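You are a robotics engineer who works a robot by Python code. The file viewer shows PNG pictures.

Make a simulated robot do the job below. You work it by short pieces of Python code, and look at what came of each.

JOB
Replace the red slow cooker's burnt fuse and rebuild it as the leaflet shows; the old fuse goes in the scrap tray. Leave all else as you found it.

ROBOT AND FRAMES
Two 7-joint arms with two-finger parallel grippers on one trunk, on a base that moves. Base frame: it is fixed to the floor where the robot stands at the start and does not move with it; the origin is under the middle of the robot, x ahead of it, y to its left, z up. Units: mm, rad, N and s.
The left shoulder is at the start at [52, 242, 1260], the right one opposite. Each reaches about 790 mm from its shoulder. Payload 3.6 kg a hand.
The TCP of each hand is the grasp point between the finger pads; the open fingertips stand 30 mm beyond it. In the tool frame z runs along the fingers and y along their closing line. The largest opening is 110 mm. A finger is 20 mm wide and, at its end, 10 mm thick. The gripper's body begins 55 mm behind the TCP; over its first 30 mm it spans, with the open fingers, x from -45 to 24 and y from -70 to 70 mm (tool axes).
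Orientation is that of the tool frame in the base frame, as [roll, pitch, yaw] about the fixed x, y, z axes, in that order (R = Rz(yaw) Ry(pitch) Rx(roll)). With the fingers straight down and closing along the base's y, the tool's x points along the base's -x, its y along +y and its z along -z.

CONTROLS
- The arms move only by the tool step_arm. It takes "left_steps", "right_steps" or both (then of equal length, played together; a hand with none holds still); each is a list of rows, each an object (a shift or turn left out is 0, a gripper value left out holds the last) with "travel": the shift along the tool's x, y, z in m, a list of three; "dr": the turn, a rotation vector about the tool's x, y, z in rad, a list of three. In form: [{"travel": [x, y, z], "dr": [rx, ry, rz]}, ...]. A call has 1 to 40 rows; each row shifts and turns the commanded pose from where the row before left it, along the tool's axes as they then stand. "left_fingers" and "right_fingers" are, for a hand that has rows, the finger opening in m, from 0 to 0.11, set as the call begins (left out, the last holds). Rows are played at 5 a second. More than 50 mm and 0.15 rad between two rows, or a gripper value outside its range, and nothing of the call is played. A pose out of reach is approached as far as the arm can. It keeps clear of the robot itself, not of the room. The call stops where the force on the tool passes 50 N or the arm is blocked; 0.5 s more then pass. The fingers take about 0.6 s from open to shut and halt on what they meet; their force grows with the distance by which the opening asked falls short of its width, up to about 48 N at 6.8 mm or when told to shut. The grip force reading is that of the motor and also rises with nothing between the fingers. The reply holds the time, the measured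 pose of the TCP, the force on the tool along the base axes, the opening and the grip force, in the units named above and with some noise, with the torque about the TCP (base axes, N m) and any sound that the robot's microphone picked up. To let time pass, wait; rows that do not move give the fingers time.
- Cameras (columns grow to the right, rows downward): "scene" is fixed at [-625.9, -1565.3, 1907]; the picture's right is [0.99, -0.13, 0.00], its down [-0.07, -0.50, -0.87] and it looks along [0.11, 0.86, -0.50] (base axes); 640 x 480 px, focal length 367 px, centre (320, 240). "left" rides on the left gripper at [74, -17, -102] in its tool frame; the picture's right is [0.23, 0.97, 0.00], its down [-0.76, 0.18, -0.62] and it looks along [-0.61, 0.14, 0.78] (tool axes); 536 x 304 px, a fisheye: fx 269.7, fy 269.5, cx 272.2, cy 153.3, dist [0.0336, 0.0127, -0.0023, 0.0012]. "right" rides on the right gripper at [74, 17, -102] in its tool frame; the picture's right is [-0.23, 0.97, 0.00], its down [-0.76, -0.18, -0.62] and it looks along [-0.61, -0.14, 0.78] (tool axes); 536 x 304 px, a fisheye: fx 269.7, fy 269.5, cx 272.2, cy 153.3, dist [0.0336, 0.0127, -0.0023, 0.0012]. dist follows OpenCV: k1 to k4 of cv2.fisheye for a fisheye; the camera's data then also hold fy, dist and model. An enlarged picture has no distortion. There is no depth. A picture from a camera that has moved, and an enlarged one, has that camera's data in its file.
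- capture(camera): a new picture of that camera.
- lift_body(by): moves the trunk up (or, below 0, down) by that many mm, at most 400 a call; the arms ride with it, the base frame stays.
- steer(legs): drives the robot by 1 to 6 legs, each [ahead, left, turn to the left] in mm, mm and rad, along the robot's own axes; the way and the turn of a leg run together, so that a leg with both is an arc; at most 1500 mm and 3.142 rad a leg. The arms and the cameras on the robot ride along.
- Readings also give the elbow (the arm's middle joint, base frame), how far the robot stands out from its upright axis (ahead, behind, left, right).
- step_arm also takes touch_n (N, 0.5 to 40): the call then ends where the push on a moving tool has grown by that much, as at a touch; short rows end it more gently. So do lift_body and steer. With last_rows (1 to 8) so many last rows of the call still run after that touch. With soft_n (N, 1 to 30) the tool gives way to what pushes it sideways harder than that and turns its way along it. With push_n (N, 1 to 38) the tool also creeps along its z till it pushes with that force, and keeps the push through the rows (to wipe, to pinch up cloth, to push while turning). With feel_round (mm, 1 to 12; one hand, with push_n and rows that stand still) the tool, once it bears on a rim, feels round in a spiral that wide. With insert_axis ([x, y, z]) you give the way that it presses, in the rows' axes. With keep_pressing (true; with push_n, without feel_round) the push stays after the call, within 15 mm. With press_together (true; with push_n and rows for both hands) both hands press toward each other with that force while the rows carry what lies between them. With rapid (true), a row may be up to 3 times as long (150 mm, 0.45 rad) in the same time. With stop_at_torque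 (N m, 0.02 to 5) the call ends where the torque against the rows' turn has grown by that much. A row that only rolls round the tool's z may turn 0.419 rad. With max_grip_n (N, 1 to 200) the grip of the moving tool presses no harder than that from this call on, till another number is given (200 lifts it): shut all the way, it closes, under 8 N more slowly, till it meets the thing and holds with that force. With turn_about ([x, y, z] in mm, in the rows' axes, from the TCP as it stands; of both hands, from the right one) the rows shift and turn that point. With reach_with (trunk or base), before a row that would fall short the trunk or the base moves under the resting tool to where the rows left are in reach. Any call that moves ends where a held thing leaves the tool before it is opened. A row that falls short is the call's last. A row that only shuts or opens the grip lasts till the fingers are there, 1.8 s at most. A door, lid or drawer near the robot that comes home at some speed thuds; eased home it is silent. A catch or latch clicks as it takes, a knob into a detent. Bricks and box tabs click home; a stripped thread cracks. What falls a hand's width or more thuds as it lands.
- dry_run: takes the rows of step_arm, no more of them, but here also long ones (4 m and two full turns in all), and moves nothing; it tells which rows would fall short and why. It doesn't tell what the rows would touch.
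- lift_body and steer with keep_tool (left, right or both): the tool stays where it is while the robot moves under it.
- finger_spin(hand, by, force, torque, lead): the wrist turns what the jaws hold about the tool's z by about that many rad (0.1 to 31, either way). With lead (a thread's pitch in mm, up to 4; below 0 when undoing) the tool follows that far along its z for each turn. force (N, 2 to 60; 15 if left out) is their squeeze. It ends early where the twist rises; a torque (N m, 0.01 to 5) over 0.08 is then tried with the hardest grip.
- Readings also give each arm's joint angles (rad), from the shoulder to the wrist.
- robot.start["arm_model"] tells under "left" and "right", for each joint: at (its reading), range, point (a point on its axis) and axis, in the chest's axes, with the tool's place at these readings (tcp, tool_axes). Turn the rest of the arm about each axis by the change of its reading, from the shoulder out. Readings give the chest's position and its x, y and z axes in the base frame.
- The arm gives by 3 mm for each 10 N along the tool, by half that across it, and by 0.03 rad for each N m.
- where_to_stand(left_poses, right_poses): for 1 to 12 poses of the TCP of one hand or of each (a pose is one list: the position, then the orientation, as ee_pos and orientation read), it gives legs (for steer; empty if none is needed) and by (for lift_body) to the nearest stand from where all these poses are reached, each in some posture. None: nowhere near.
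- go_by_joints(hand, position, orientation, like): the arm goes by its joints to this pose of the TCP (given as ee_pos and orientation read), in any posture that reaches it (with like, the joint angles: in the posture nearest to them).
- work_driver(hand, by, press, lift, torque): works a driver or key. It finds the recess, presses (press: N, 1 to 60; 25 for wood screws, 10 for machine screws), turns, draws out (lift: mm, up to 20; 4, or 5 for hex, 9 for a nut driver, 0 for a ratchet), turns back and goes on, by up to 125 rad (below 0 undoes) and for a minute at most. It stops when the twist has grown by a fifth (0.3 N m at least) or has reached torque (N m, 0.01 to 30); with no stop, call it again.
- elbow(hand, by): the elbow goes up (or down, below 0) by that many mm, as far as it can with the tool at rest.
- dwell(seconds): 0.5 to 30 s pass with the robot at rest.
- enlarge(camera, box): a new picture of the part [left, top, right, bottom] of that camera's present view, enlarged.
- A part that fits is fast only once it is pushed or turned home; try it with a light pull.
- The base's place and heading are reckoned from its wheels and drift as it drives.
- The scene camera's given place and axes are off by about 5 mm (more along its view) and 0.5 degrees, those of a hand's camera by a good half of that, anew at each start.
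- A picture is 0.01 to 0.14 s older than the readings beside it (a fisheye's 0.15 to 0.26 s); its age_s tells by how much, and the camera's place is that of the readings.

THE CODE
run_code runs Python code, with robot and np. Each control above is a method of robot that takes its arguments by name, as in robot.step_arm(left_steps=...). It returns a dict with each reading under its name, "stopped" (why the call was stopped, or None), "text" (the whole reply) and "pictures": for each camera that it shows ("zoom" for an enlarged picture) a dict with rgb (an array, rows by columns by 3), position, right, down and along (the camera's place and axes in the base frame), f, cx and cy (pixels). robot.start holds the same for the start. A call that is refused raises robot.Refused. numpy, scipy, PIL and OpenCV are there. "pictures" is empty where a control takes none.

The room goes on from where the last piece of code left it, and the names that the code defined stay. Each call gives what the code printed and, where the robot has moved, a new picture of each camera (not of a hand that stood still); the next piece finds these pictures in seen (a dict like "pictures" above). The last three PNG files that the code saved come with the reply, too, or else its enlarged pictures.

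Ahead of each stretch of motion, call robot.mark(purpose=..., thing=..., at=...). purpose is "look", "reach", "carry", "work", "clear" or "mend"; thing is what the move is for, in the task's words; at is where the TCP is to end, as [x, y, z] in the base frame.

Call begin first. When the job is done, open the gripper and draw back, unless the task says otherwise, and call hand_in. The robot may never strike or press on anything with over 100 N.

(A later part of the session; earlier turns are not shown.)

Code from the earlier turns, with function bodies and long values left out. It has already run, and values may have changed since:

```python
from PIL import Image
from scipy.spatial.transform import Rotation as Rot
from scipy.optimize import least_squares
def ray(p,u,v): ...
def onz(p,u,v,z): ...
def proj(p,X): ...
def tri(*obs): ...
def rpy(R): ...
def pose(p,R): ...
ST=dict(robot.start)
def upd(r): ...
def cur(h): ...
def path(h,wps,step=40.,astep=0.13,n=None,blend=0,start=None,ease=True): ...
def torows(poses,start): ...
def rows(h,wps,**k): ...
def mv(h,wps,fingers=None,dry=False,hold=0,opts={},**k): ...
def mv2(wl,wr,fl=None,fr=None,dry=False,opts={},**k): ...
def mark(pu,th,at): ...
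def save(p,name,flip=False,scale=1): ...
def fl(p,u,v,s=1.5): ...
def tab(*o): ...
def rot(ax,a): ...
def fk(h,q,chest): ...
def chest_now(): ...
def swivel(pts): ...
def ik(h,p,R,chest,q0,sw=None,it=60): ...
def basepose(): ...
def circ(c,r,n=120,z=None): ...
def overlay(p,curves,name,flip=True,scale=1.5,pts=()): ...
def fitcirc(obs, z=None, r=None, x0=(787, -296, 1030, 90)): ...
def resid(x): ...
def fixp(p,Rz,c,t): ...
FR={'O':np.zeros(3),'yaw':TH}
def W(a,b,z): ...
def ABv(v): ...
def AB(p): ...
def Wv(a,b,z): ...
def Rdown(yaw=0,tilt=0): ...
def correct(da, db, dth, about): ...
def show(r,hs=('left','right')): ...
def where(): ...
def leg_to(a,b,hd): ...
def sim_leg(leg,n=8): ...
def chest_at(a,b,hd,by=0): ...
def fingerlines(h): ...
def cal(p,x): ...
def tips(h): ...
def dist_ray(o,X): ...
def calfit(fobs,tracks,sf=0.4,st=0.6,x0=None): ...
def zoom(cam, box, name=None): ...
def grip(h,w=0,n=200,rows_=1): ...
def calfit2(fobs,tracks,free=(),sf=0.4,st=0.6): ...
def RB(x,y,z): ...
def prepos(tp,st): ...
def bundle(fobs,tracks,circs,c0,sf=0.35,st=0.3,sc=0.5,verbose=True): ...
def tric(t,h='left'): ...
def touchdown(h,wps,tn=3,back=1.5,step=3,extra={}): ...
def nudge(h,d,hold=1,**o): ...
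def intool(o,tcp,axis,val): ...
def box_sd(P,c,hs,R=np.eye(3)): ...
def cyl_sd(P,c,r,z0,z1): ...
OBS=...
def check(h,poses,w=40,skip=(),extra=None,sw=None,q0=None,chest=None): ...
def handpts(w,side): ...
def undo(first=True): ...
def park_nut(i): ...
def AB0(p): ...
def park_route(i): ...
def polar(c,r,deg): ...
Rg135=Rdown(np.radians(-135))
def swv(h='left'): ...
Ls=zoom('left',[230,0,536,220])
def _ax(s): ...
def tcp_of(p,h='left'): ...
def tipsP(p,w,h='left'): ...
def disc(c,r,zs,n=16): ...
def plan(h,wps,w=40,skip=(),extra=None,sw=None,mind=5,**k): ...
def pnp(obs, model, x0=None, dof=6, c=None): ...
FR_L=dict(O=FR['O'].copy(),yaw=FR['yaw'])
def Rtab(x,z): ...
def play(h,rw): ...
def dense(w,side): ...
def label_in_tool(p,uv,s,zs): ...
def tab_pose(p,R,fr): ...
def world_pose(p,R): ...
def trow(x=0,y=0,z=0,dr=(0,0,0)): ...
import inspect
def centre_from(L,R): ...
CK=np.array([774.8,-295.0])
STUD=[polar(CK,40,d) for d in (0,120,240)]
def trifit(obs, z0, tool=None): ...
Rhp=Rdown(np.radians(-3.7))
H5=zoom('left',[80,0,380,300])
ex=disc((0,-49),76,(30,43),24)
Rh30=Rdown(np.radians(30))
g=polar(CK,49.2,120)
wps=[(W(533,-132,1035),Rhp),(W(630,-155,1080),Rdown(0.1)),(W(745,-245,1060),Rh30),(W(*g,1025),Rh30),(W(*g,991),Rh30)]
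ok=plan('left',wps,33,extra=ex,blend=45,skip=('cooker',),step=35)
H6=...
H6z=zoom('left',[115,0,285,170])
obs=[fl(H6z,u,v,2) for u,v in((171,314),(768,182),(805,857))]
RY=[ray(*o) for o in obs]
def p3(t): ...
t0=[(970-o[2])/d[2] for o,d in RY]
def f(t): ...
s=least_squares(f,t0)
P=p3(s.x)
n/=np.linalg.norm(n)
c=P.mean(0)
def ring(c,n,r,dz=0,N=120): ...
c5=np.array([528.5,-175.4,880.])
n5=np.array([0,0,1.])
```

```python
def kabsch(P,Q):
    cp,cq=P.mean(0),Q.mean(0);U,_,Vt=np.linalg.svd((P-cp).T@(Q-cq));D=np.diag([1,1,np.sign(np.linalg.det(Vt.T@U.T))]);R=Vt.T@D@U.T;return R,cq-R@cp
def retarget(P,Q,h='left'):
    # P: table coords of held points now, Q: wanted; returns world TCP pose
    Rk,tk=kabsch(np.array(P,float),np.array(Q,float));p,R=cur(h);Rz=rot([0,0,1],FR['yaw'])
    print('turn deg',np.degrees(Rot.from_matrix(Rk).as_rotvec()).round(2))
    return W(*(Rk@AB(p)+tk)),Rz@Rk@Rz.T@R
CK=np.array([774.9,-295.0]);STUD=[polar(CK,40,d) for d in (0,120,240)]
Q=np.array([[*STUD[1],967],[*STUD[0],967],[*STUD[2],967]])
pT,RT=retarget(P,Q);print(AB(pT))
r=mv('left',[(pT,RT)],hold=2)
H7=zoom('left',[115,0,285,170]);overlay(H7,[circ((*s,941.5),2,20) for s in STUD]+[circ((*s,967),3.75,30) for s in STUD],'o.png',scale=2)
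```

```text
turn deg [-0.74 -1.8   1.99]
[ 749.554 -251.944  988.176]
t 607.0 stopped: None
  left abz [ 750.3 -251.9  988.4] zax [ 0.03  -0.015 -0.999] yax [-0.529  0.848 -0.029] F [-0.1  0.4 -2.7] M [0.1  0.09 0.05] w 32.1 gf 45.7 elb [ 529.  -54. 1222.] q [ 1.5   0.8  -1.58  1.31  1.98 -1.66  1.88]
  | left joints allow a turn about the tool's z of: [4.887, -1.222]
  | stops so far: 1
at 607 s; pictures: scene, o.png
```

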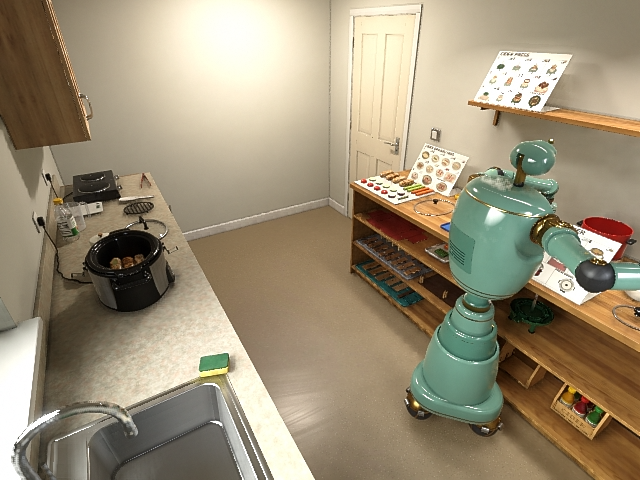

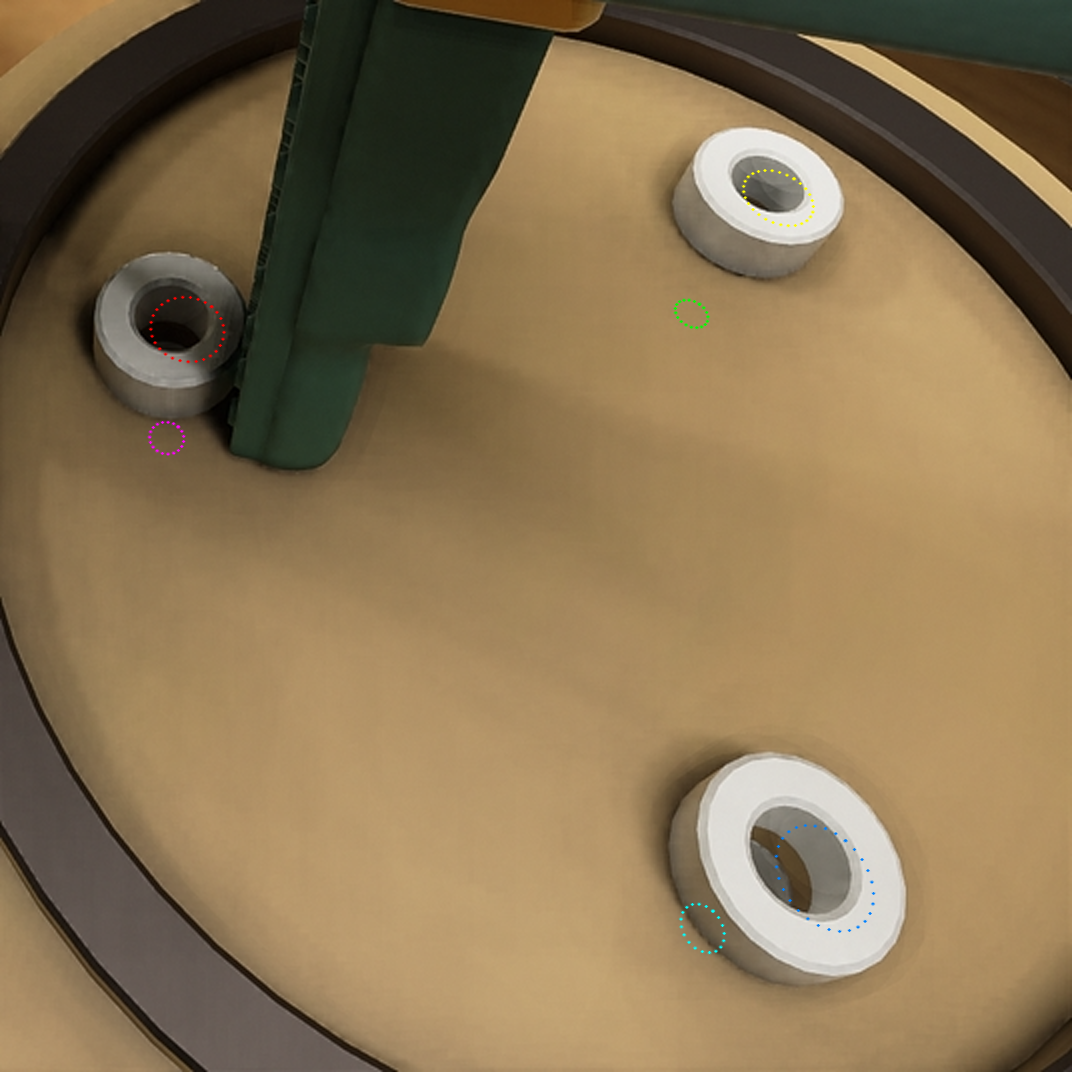

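```python
for i in range(4):
    p=zoom('left',[115,0,285,170]);t,R=tcp_of(p);print(AB(t).round(2),ABv(R[:,2]).round(4),ABv(R[:,1]).round(4))
print(AB(tcp_of(H6z)[0]),ABv(tcp_of(H6z)[1][:,2]),ABv(tcp_of(H6z)[1][:,1]));print(AB(tcp_of(H7)[0]),ABv(tcp_of(H7)[1][:,2]),ABv(tcp_of(H7)[1][:,1]))
def p3p(obs,zc,i0=0,wz=0.5):
    RY=[ray(*o) for o in obs]
    def p3(t): return np.array([AB(o+d*s) for (o,d),s in zip(RY,t)])
    def f(t):
        P=p3(t);return [np.linalg.norm(P[i]-P[(i+1)%3])-69.28 for i in range(3)]+[wz*(P[i0,2]-zc)]
    s=least_squares(f,[(zc-o[2])/d[2] for o,d in RY]);return p3(s.x),s.fun.round(2)
P,e=p3p([fl(H7,u,v,2) for u,v in((171,315),(769,184),(803,860))],967.3);print(P.round(1),e,P.mean(0))
```

```text
[ 749.83 -250.43  988.97] [ 0.034 -0.016 -0.999] [-0.529  0.848 -0.031]
[ 749.83 -250.43  988.97] [ 0.034 -0.016 -0.999] [-0.529  0.848 -0.031]
[ 749.83 -250.43  988.97] [ 0.034 -0.016 -0.999] [-0.529  0.848 -0.031]
[ 749.83 -250.43  988.97] [ 0.034 -0.016 -0.999] [-0.529  0.848 -0.031]
[ 748.491 -253.421  990.667] [-0.002 -0.    -1.   ] [-0.502  0.865  0.001]
[ 749.826 -250.432  988.967] [ 0.034 -0.016 -0.999] [-0.529  0.848 -0.031]
[[ 754.7 -258.2  967.3]
 [ 814.4 -293.4  968.5]
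 [ 754.  -327.5  968.6]] [ 0. -0. -0. -0.] [ 774.387 -293.029  968.15 ]
at 607 s; pictures: 416_zoom.png, 417_zoom.png, 418_zoom.png
```

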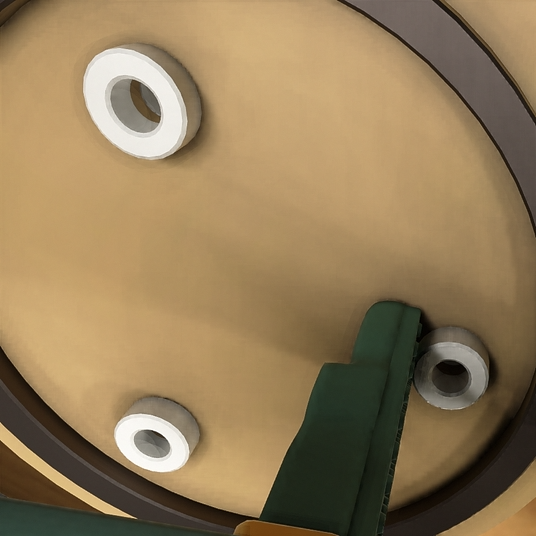

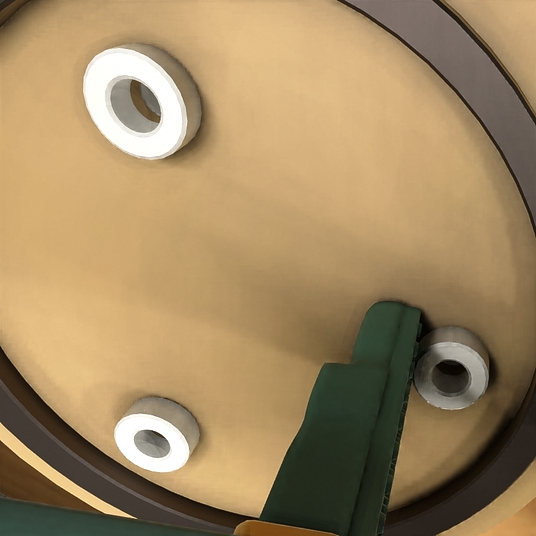

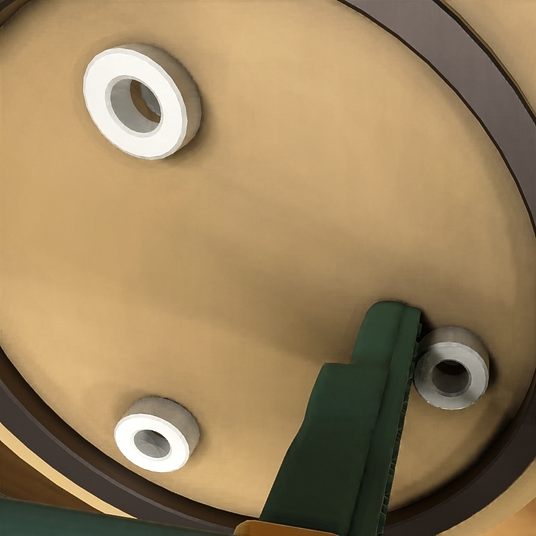

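```python
def sync(p,h='left'):
    t,R=tcp_of(p,h);ST[h+'_ee_pos']=list(t);ST[h+'_orientation']=list(Rot.from_matrix(R).as_euler('xyz'))
sync(H7)
Q=np.array([[*STUD[1],966.0],[*STUD[0],966.5],[*STUD[2],966.5]])
pT,RT=retarget(P,Q);print(AB(pT))
r=touchdown('left',[(pT,RT),(pT-np.array([0,0,41.]),RT)],tn=4,back=0.8,step=4)
H8=zoom('left',[115,0,285,170]);save(H8,'z.png',True,2);print(AB(tcp_of(H8)[0]))
```

```text
turn deg [0.68 0.33 0.59]
[ 750.022 -252.909  987.794]
t 610.1 stopped: None
  left abz [ 750.4 -253.2  949.4] zax [ 0.026  0.    -1.   ] yax [-0.537  0.843 -0.014] F [-0.7  1.3 -1.8] M [0.09 0.15 0.01] w 32.1 gf 45.9 elb [ 532.  -71. 1208.] q [ 1.43  0.75 -1.59  1.24  1.92 -1.59  1.86]
  | left joints allow a turn about the tool's z of: [4.887, -1.222]
  | a touch in row 12; it went on from row 13
  | stops so far: 1
[ 750.614 -254.018  951.356]
at 610 s; pictures: scene, left, z.png
```

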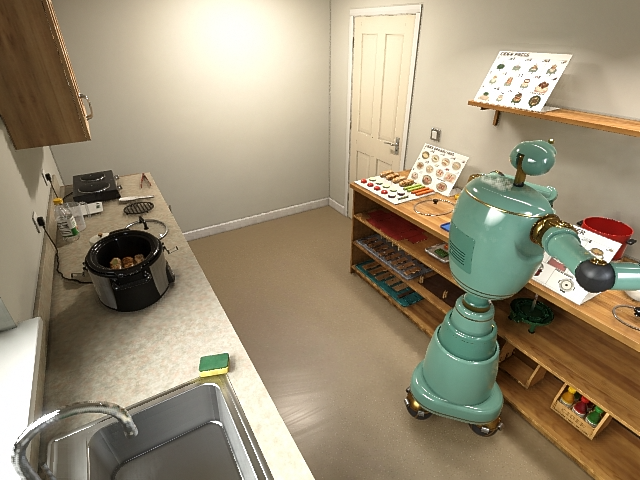

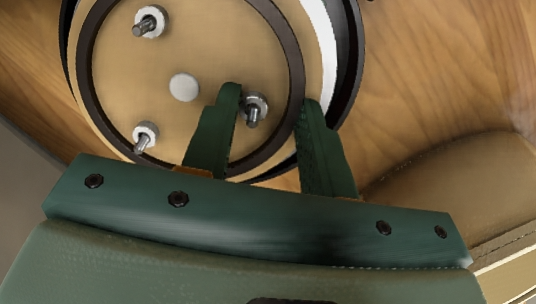

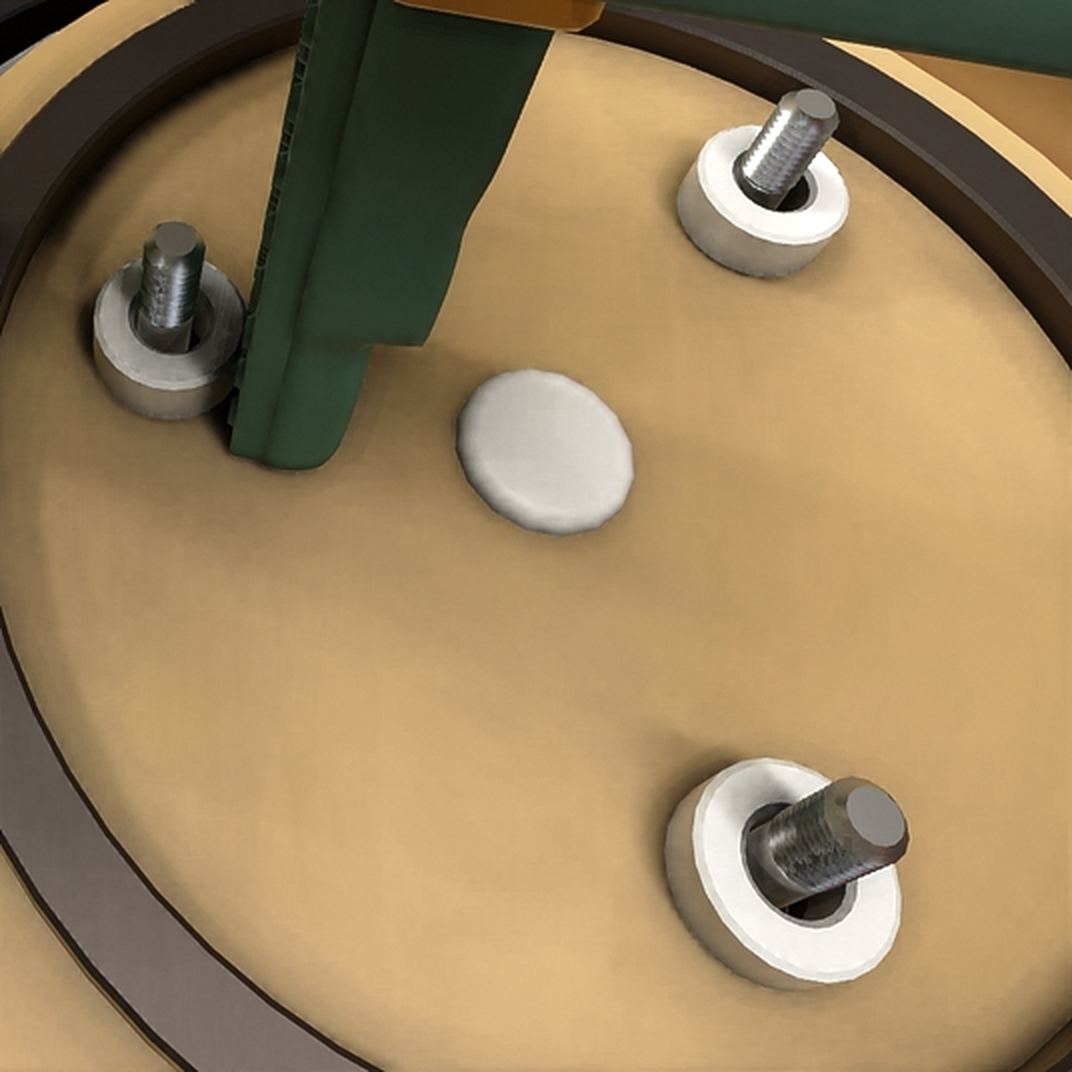

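```python
print(trifit([fl(H8,u,v,2) for u,v in((176,238),(816,105),(876,816))],941.5))
ims=[]
for n in ['Ls','Lr','Ln','Lo','Lq']:
    p=globals()[n];t,R=tab_pose(*tcp_of(p),FR_L);print(n,t.round(1),np.degrees(np.arctan2(-R[0,1],R[1,1])).round(1),R[:,2].round(3),p['f'],p['rgb'].shape)
    ims.append(np.array(Image.fromarray(p['rgb']).rotate(180).resize((536,536))))
Image.fromarray(np.hstack(ims[:2])).save('z.png');Image.fromarray(np.hstack(ims[2:])).save('z2.png')
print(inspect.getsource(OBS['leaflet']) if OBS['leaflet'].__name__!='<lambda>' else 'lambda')
```

```text
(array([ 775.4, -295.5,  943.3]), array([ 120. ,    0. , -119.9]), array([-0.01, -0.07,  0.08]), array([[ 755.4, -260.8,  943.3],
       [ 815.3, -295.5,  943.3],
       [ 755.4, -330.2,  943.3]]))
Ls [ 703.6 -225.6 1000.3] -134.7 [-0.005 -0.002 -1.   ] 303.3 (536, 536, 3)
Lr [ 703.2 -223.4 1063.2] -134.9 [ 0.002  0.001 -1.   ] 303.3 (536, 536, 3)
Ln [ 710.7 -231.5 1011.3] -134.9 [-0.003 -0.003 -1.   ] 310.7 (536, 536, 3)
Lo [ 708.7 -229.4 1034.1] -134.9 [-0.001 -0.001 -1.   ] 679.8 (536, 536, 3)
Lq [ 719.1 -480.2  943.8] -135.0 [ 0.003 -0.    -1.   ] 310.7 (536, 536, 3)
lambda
at 610 s; pictures: z.png, z2.png
```

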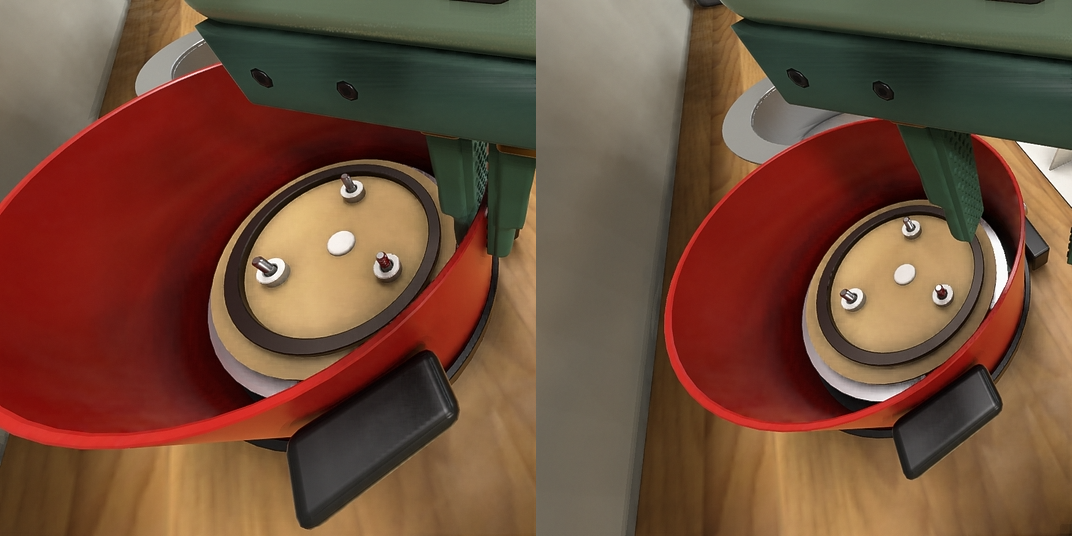

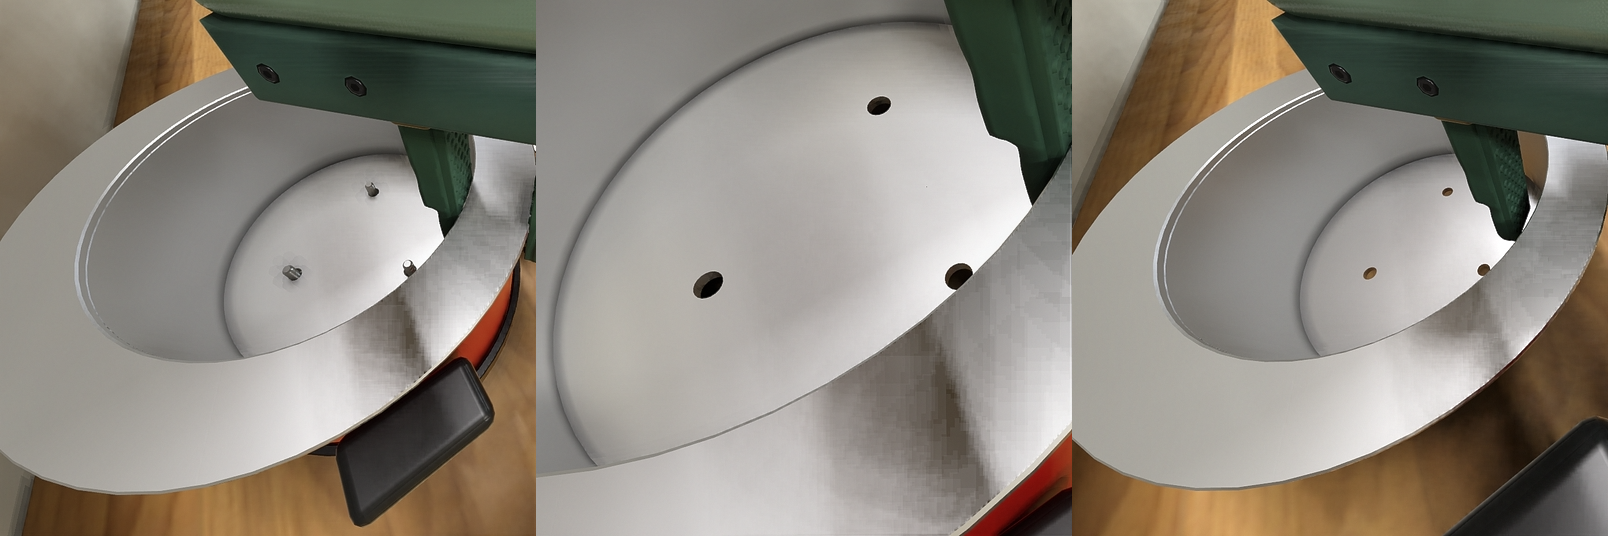

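```python
CK=np.array([775.3,-295.4]);STUD=[polar(CK,40,d) for d in (0,120,240)]
pc,Rc=cur('left');a0=AB(pc)
wps=[(W(a0[0],a0[1],1005),Rdown(np.radians(31))),(W(725,-330,1105),Rdown(-0.9)),(W(716,-475.4,1115),Rg135)]
ok=plan('left',wps,44,blend=40,skip=('cooker',));print(ok)
```

```text
clear: {'pot/hand': (56, 0), 'stack/hand': (7, 20)} of 25 sw 0.05 qend [ 1.75  0.22 -1.6   0.97  2.3  -1.97 -0.65]
25 every row is in reach
True
at 610 s; pictures: scene
```

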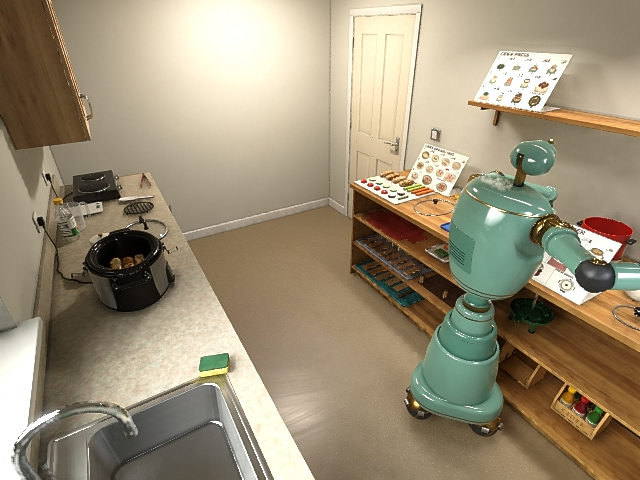

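```python
wps=[(W(a0[0],a0[1],1005),Rdown(np.radians(31))),(W(725,-330,1115),Rdown(-0.9)),(W(716,-465,1130),Rdown(-2.2)),(W(716,-475.4,1115),Rg135)]
ok=plan('left',wps,44,blend=30,skip=('cooker',),astep=0.14);print(ok)
if ok:
    mark('clear','heater',W(a0[0],a0[1],1005))
    grip('left',43)
    mark('reach','shell',W(716,-475.4,1067.5))
    r=mv('left',wps,blend=30,hold=2,astep=0.14,fingers=43)
    T1=zoom('left',[210,0,510,300]);cs=polar((716,-475.4),99,-45);print(cs)
    overlay(T1,[circ((*cs,1070),100)],'o.png',scale=2)
```

```text
clear: {'pot/hand': (56, 0), 'stack/hand': (10, 23)} of 24 sw 0.05 qend [ 1.75  0.22 -1.6   0.97  2.3  -1.97 -0.65]
24 every row is in reach
True
t 610.8 stopped: None
  left abz [ 751.1 -254.   951.1] zax [ 0.026  0.    -1.   ] yax [-0.537  0.843 -0.014] F [ 0.2 -0.4  0.2] M [-0.01 -0.02 -0.01] w 42.9 gf 0.1 elb [ 532.  -71. 1202.] q [ 1.43  0.75 -1.59  1.24  1.92 -1.59  1.85]
  | left joints allow a turn about the tool's z of: [4.887, -1.222]
  | stops so far: 1
t 616.1 stopped: None
  left abz [ 716.  -476.5 1115.4] zax [-0.005 -0.003 -1.   ] yax [ 0.707 -0.708 -0.002] F [ 0.4 -0.6  0.2] M [-0.01 -0.03 -0.03] w 42.9 gf 0.1 elb [ 546. -250. 1241.] q [ 1.55  0.17 -1.15  0.95  2.09 -2.31 -0.48]
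  | left joints allow a turn about the tool's z of: [2.793, -4.014]
  | stops so far: 1
[ 786.004 -545.404]
at 616 s; pictures: scene, left, o.png
```

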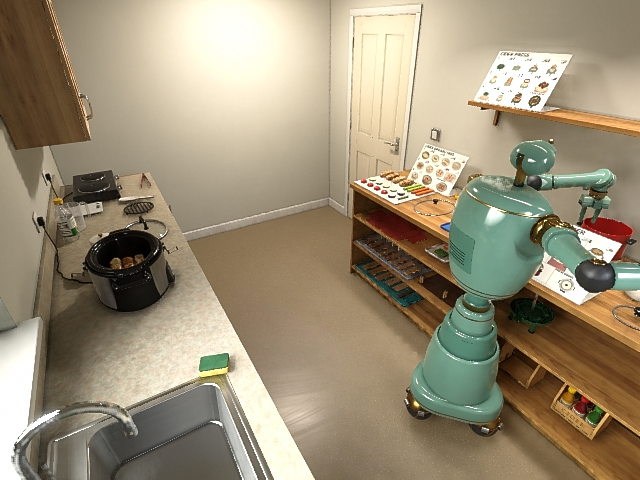

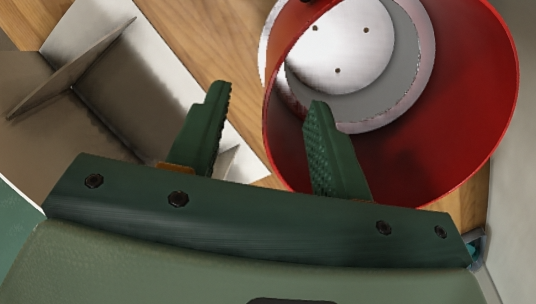

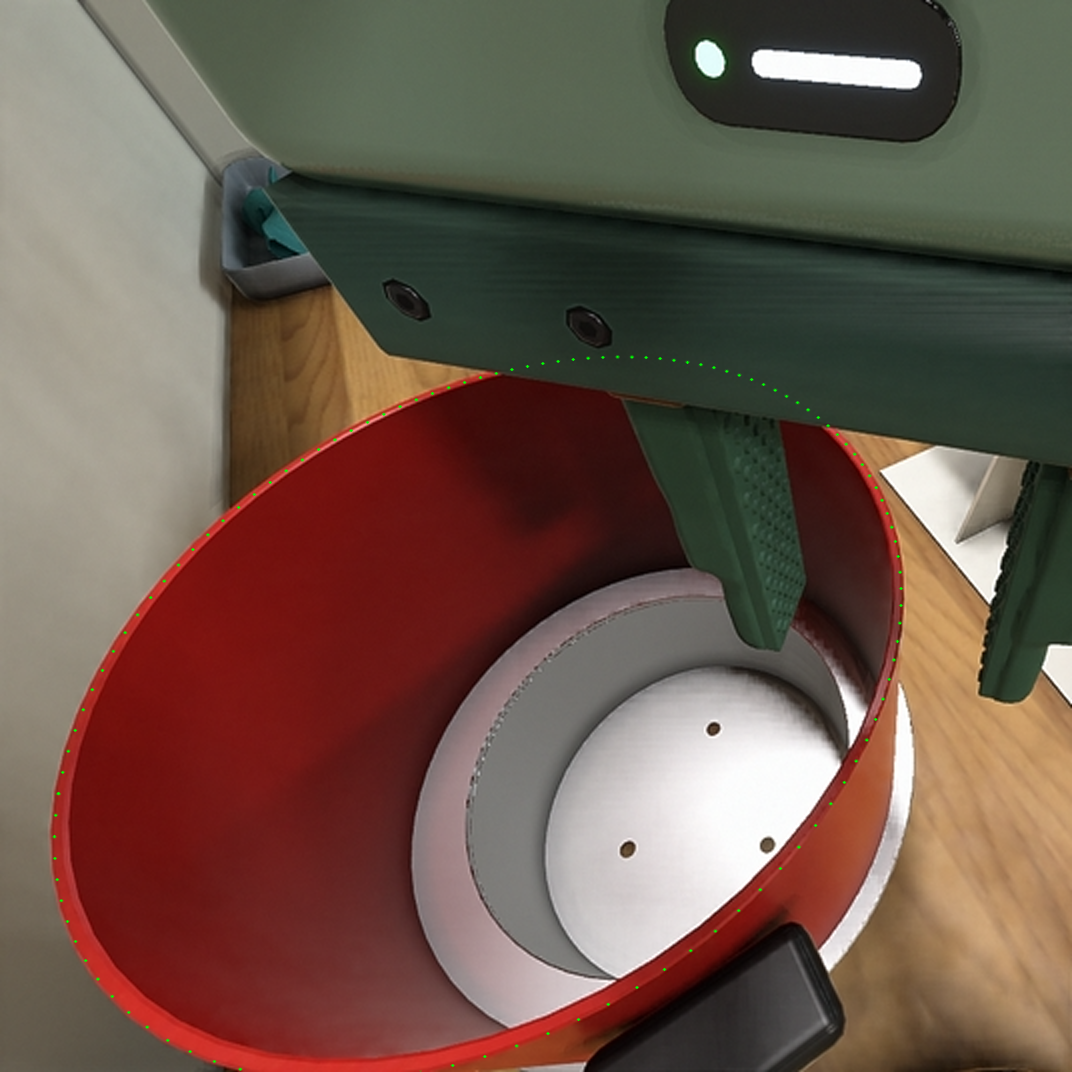

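```python
wps=[(W(716,-475.4,1067.5),Rg135)]
ok=plan('left',wps,24,skip=('stack',),step=20)
if ok:
    r=mv('left',wps,step=20,fingers=22,hold=1)
    r=grip('left',0,200,rows_=2)
    T2=zoom('left',[210,0,510,300]);print(AB(tcp_of(T2)[0]))
    overlay(T2,[circ((*cs,1070),100)],'o.png',scale=2)
```

```text
clear: {'leaflet/arm': (37, 3)} of 4 sw -0.41 qend [ 1.46  0.19 -1.17  0.98  1.97 -2.19 -0.55]
4 every row is in reach
t 617.4 stopped: None
  left abz [ 717.5 -475.3 1066.3] zax [ 0.007  0.    -1.   ] yax [ 0.707 -0.708  0.005] F [0.3 0.1 0.9] M [-0.    0.02  0.02] w 22.1 gf 0.0 elb [ 543. -245. 1211.] q [ 1.45  0.18 -1.14  0.98  1.95 -2.21 -0.55]
  | left joints allow a turn about the tool's z of: [2.443, -4.014]
  | stops so far: 1
t 618.2 stopped: None
  left abz [ 717.8 -475.6 1065.9] zax [ 0.002  0.005 -1.   ] yax [ 0.704 -0.71  -0.002] F [0.4 0.4 0.1] M [ 0.08  0.09 -0.11] w 3.2 gf 48.0 elb [ 543. -244. 1212.] q [ 1.45  0.18 -1.14  0.97  1.95 -2.21 -0.56]
  | left joints allow a turn about the tool's z of: [2.443, -4.014]
  | stops so far: 1
[ 716.295 -475.579 1064.83 ]
at 618 s; pictures: scene, left, o.png
```

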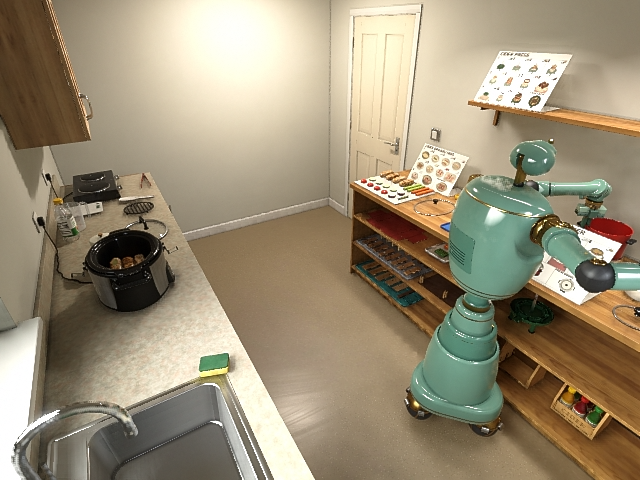

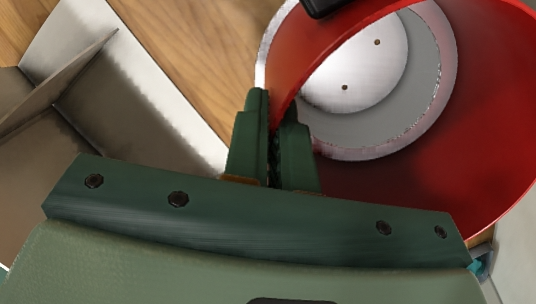

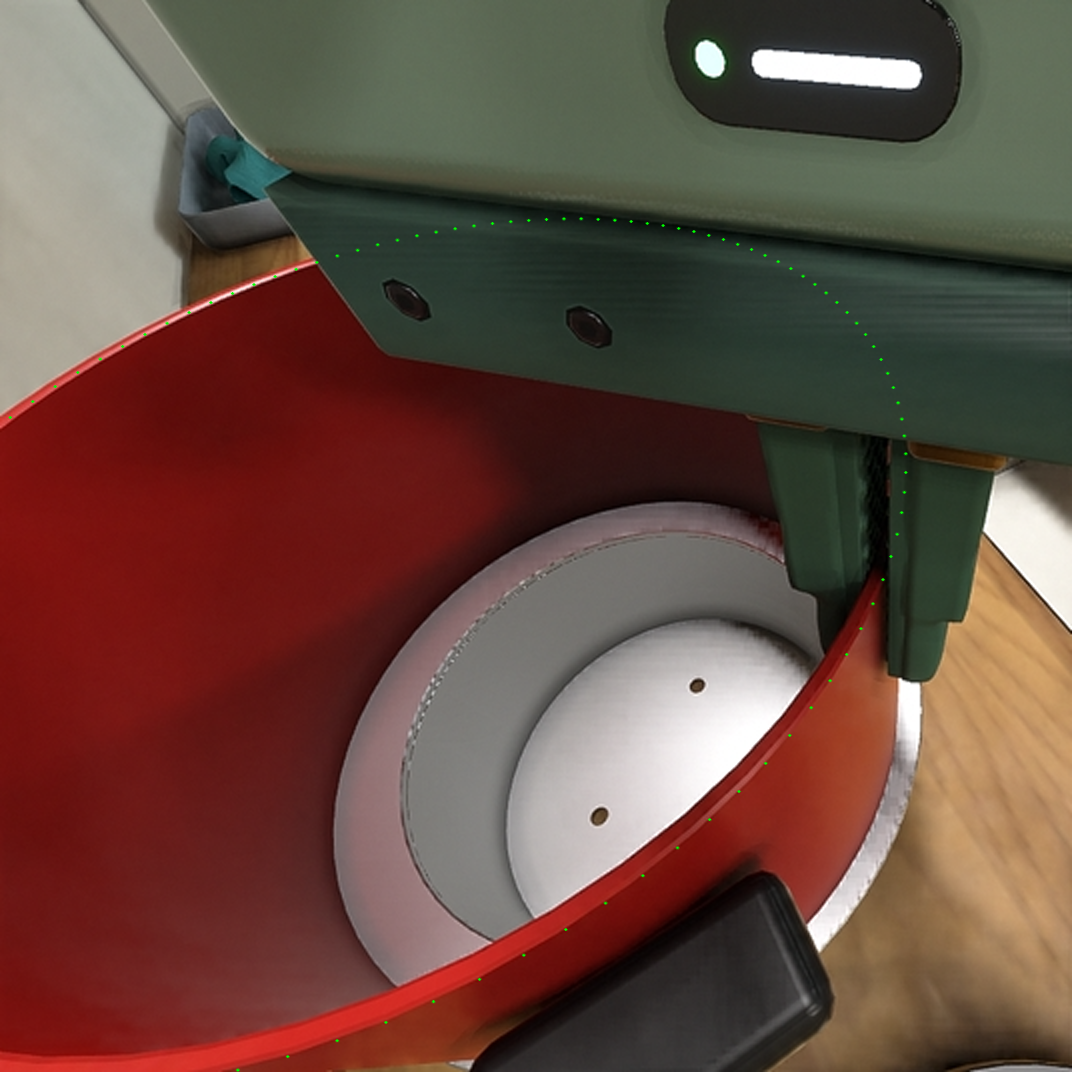

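```python
ex=np.vstack([disc((0,99),101,(-4,60,124),24)]+[[[sx*88+dx,99+sx*-88+dy,z] for dx in(-18,18) for dy in(-18,18) for z in(15,30)] for sx in(1,-1)])
pc,Rc=cur('left');print(AB(pc+Rc@np.array([0,99,0])),[AB(pc+Rc@np.array([sx*88,99-sx*88,0])).round() for sx in(1,-1)])
g=(703.8,-226.2)
wps=[(W(716.5,-475.5,1115),Rg135),(W(*g,1115),Rg135),(W(*g,1037),Rg135)]
ok=plan('left',wps,4,extra=ex,blend=35,skip=('cooker','stack'),step=30);print(ok)
```

```text
[ 787.512 -545.965 1065.742] [array([ 788., -422., 1066.]), array([ 787., -670., 1065.])]
clear: {'leaflet/arm': (41, 0), 'pot/hand': (34, 13)} of 14 sw -0.44 qend [ 1.1   0.85 -0.85  1.58  2.06 -2.32 -0.64]
14 every row is in reach
True
at 618 s; pictures: scene
```

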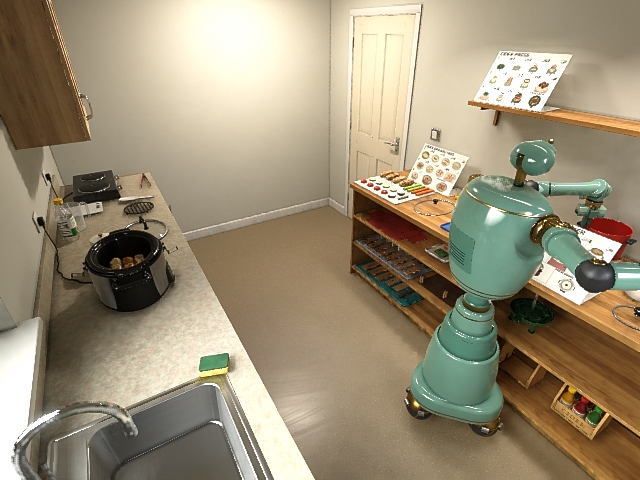

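```python
mark('carry','shell',W(*g,998))
r=mv('left',wps,blend=35,step=30,hold=2)
T3=zoom('left',[210,0,510,300]);print(AB(tcp_of(T3)[0]))
t3,R3=tcp_of(T3);cs=AB(t3+R3@np.array([0,99,0]));print(cs)
overlay(T3,[circ((*cs[:2],cs[2]+4),100),circ((*cs[:2],cs[2]-124),97.5),circ((*CK,901),102),circ((*CK,907.6),85)]+[circ((*s,941.5),2,20) for s in STUD],'o.png',scale=2)
```

```text
t 621.9 stopped: None
  left abz [ 701.3 -225.7 1037.5] zax [-0.002 -0.006 -1.   ] yax [ 0.71  -0.704  0.003] F [ 0.5 -0.1 -3.6] M [ 0.28  0.27 -0.01] w 3.2 gf 47.9 elb [ 501.  -20. 1173.] q [ 1.16  0.89 -0.96  1.6   2.06 -2.23 -0.67]
  | left joints allow a turn about the tool's z of: [2.618, -3.84]
  | stops so far: 1
[ 701.74  -223.877 1037.434]
[ 772.084 -293.538 1037.506]
at 622 s; pictures: scene, left, o.png
```

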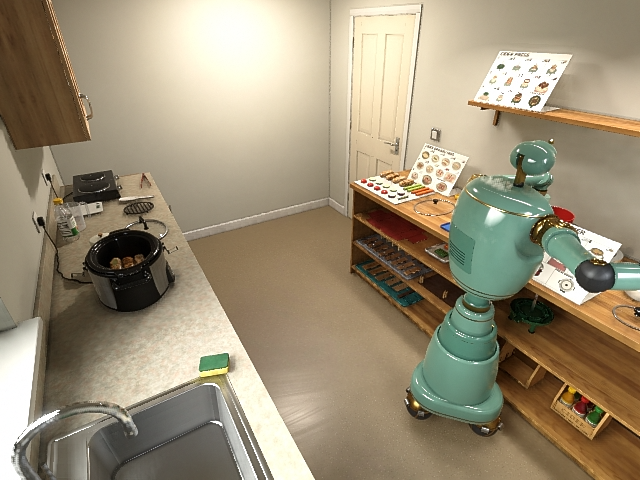

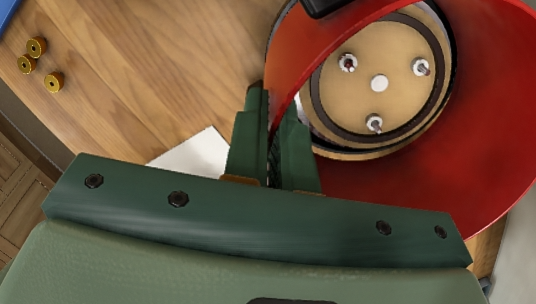

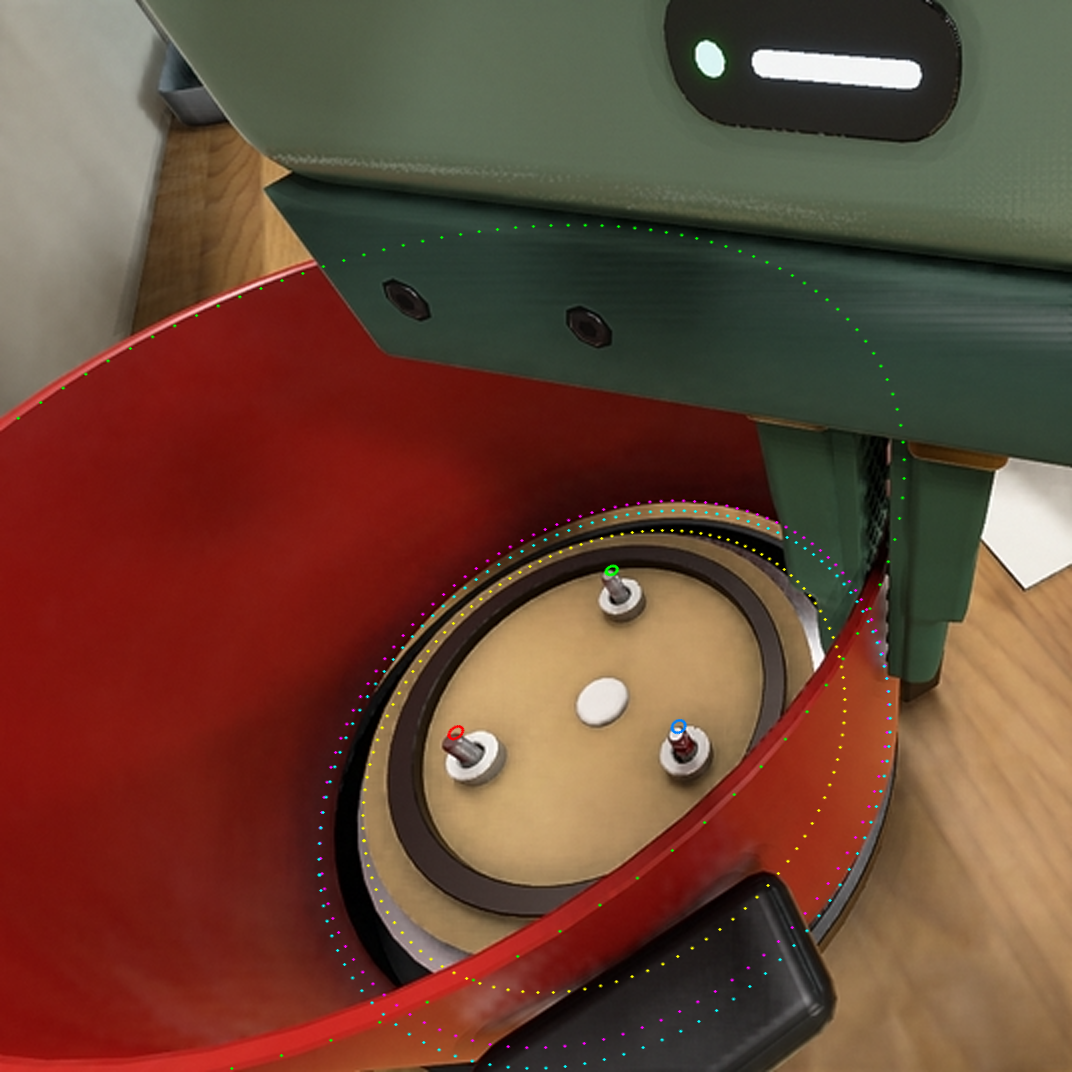

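```python
T3z=zoom('left',[270,0,470,200]);save(T3z,'z.png',True,2)
```

```text
at 622 s; pictures: z.png
```

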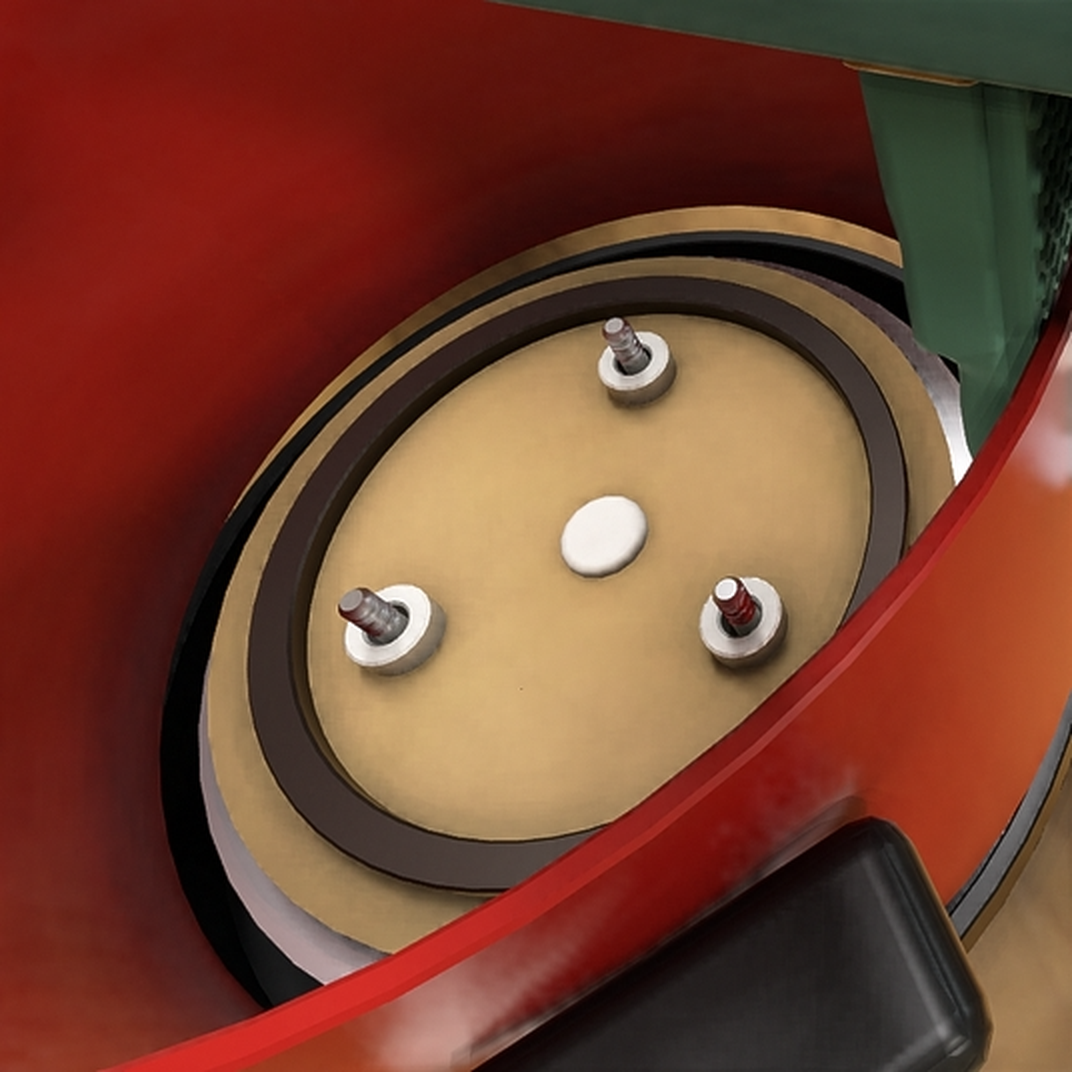

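```python
print('studs',trifit([fl(T3z,u,v,2) for u,v in((730,588),(351,601),(614,326))],941.5))
print('studs z fixed',np.mean([AB(onz(*fl(T3z,u,v,2),941.5)) for u,v in((730,588),(351,601),(614,326))],0))
eb=[(268,1005),(215,950),(175,865),(160,760),(172,665),(222,525),(300,412),(400,322),(520,252),(620,217),(720,206),(800,212),(895,238)]
zb=t3[2]-123.5
print('bottom inner',fitcirc([fl(T3z,u,v,2) for u,v in eb],z=zb,x0=(775,-295,zb,96)))
print('base rim outer',fitcirc([fl(T3z,u,v,2) for u,v in[(300,440),(400,348),(520,282),(620,242),(720,230),(800,237),(895,265),(968,935),(1020,845),(1068,745)]],z=901,x0=(775,-295,901,102)))
# the same for the parked shell on the liner
eb2=[(400,985),(350,905),(335,840),(340,785),(365,705),(410,640),(480,575),(560,528),(640,505),(700,504),(780,525)]
print('T2',fitcirc([fl(T2,u,v,2) for u,v in eb2],z=941.5,x0=(785,-545,941,96)),AB(tcp_of(T2)[0]+tcp_of(T2)[1]@np.array([0,99,0])))
```

```text
studs (array([ 776.5, -292.3,  943.8]), array([ 120.7,    0.1, -119.6]), array([ 0.39, -0.23, -0.17]), array([[ 756. , -257.7,  943.8],
       [ 816.6, -292.2,  943.8],
       [ 756.8, -326.8,  943.8]]))
studs z fixed [ 776.878 -293.759  941.5  ]
bottom inner (array([ 769.8, -293. ,  913.9,   95.6]), 0.31)
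base rim outer (array([ 774.6, -290.2,  901. ,  101.7]), 0.63)
T2 (array([ 785.1, -543.7,  941.5,   94.9]), 0.5) [ 786.133 -545.748 1064.845]
at 622 s; pictures: none, as the robot has not moved
```

```python
save(Ls,'z.png',True,2)
tl=tcp_of(Ls)
def tool_tri(obs,tc,z0):
    s=least_squares(lambda z:[np.linalg.norm(intool(obs[i],tc,2,z[0])-intool(obs[(i+1)%3],tc,2,z[0]))-69.28 for i in range(3)],[z0])
    P=np.array([intool(o,tc,2,s.x[0]) for o in obs]);c=P.mean(0);return c.round(1),np.degrees(np.arctan2(*(P-c)[:,1::-1].T)).round(1),s.fun.round(2)
print('seated',tool_tri([fl(Ls,u,v,1) for u,v in((381.5,256),(257,262),(345,177.5))],tl,58))
print('now',tool_tri([fl(T3z,u,v,2) for u,v in((730,588),(351,601),(614,326))],tcp_of(T3z),95))
```

```text
seated (array([ 2.6, 97.4, 57.5]), array([-75.9,  44.6, 164.7]), array([ 0.32,  0.06, -0.38]))
now (array([  4.4, 101.2,  93.9]), array([-75.4,  45.3, 165. ]), array([ 0.5 , -0.22, -0.28]))
at 622 s; pictures: z.png
```

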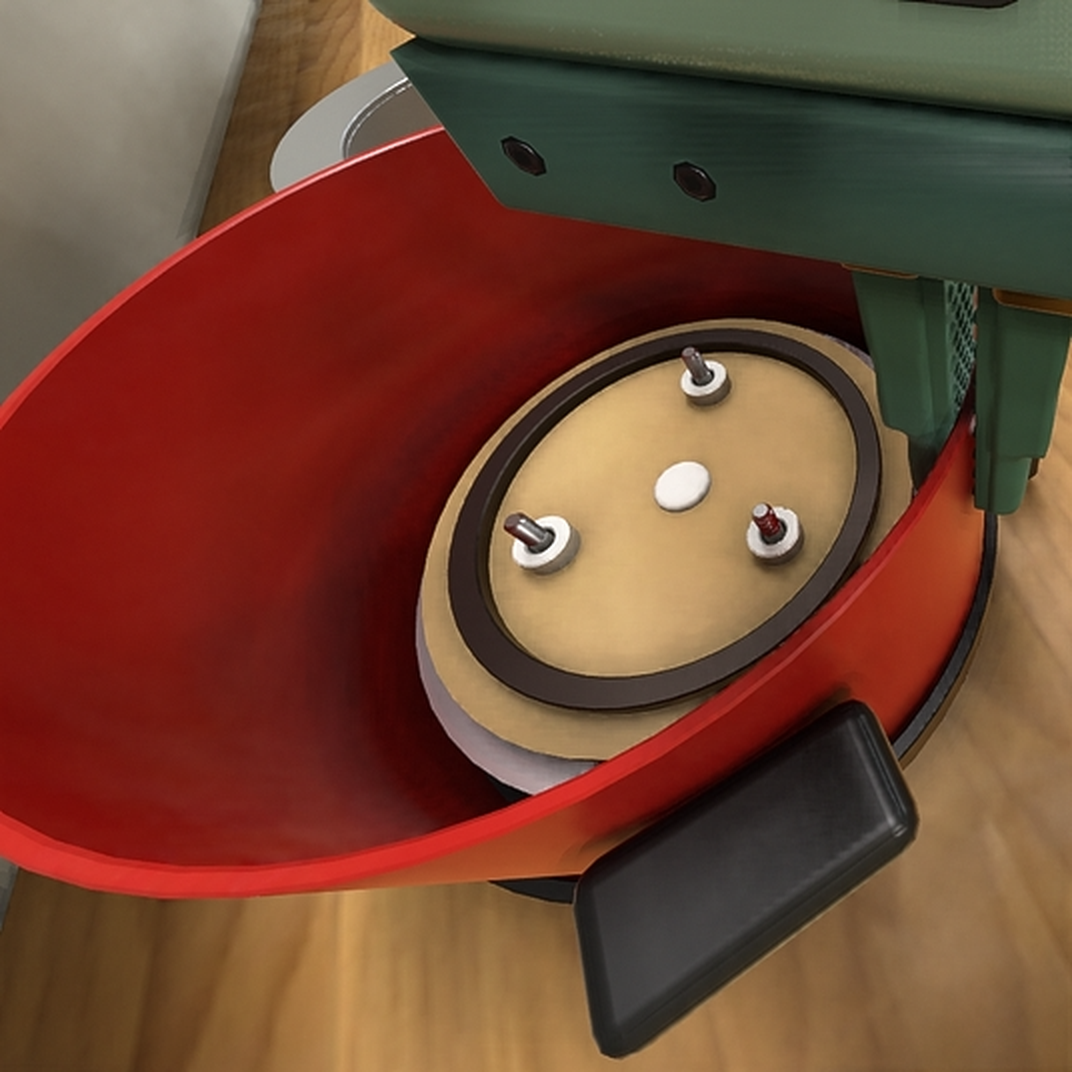

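```python
print('bottom inner r97',fitcirc([fl(T3z,u,v,2) for u,v in eb],r=97,x0=(775,-295,zb,97)))
for nm,p,tc,pts,z in(('seated',Ls,tl,((578,880),(858,700)),20),('now',T3,tcp_of(T3),((475,1068),(765,872)),18)):
    A=np.array([intool(fl(p,u,v,2),tc,2,z) for u,v in pts]);print(nm,A.round(1),np.degrees(np.arctan2(*(A[1]-A[0])[1::-1])).round(1))
pc,Rc=cur('left');pm=(pc+t3)/2;ST['left_ee_pos']=list(pm)
tgt=AB(pm)+np.array([4.6,-0.8,0]);print(tgt)
Rsh=Rdown(np.radians(-135))
r=touchdown('left',[(W(tgt[0],tgt[1],1031),Rsh),(W(tgt[0],tgt[1],994),Rsh)],tn=4,back=0.8,step=4)
T4=zoom('left',[210,0,510,300]);print(AB(tcp_of(T4)[0]));save(T4,'z.png',True,2)
```

```text
bottom inner r97 (array([ 770.2, -294.9,  910.7,   97. ]), 0.31)
seated [[89.5 43.5 20. ]
 [56.2  9.2 20. ]] -134.1
now [[87.8 40.6 18. ]
 [54.6  8.6 18. ]] -136.0
[ 706.112 -225.589 1037.467]
t 625.3 stopped: None
  left abz [ 707.  -225.3  998.8] zax [ 0.005  0.    -1.   ] yax [ 0.705 -0.709  0.004] F [-0.9 -0.3 -3.4] M [ 0.29  0.24 -0.02] w 3.2 gf 47.6 elb [ 494.  -27. 1155.] q [ 1.07  0.86 -0.93  1.55  1.93 -2.13 -0.77]
  | left joints allow a turn about the tool's z of: [2.443, -3.84]
  | a touch in row 13; it went on from row 14
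  | stops so far: 1
[ 704.673 -224.463  998.192]
at 625 s; pictures: scene, left, z.png
```

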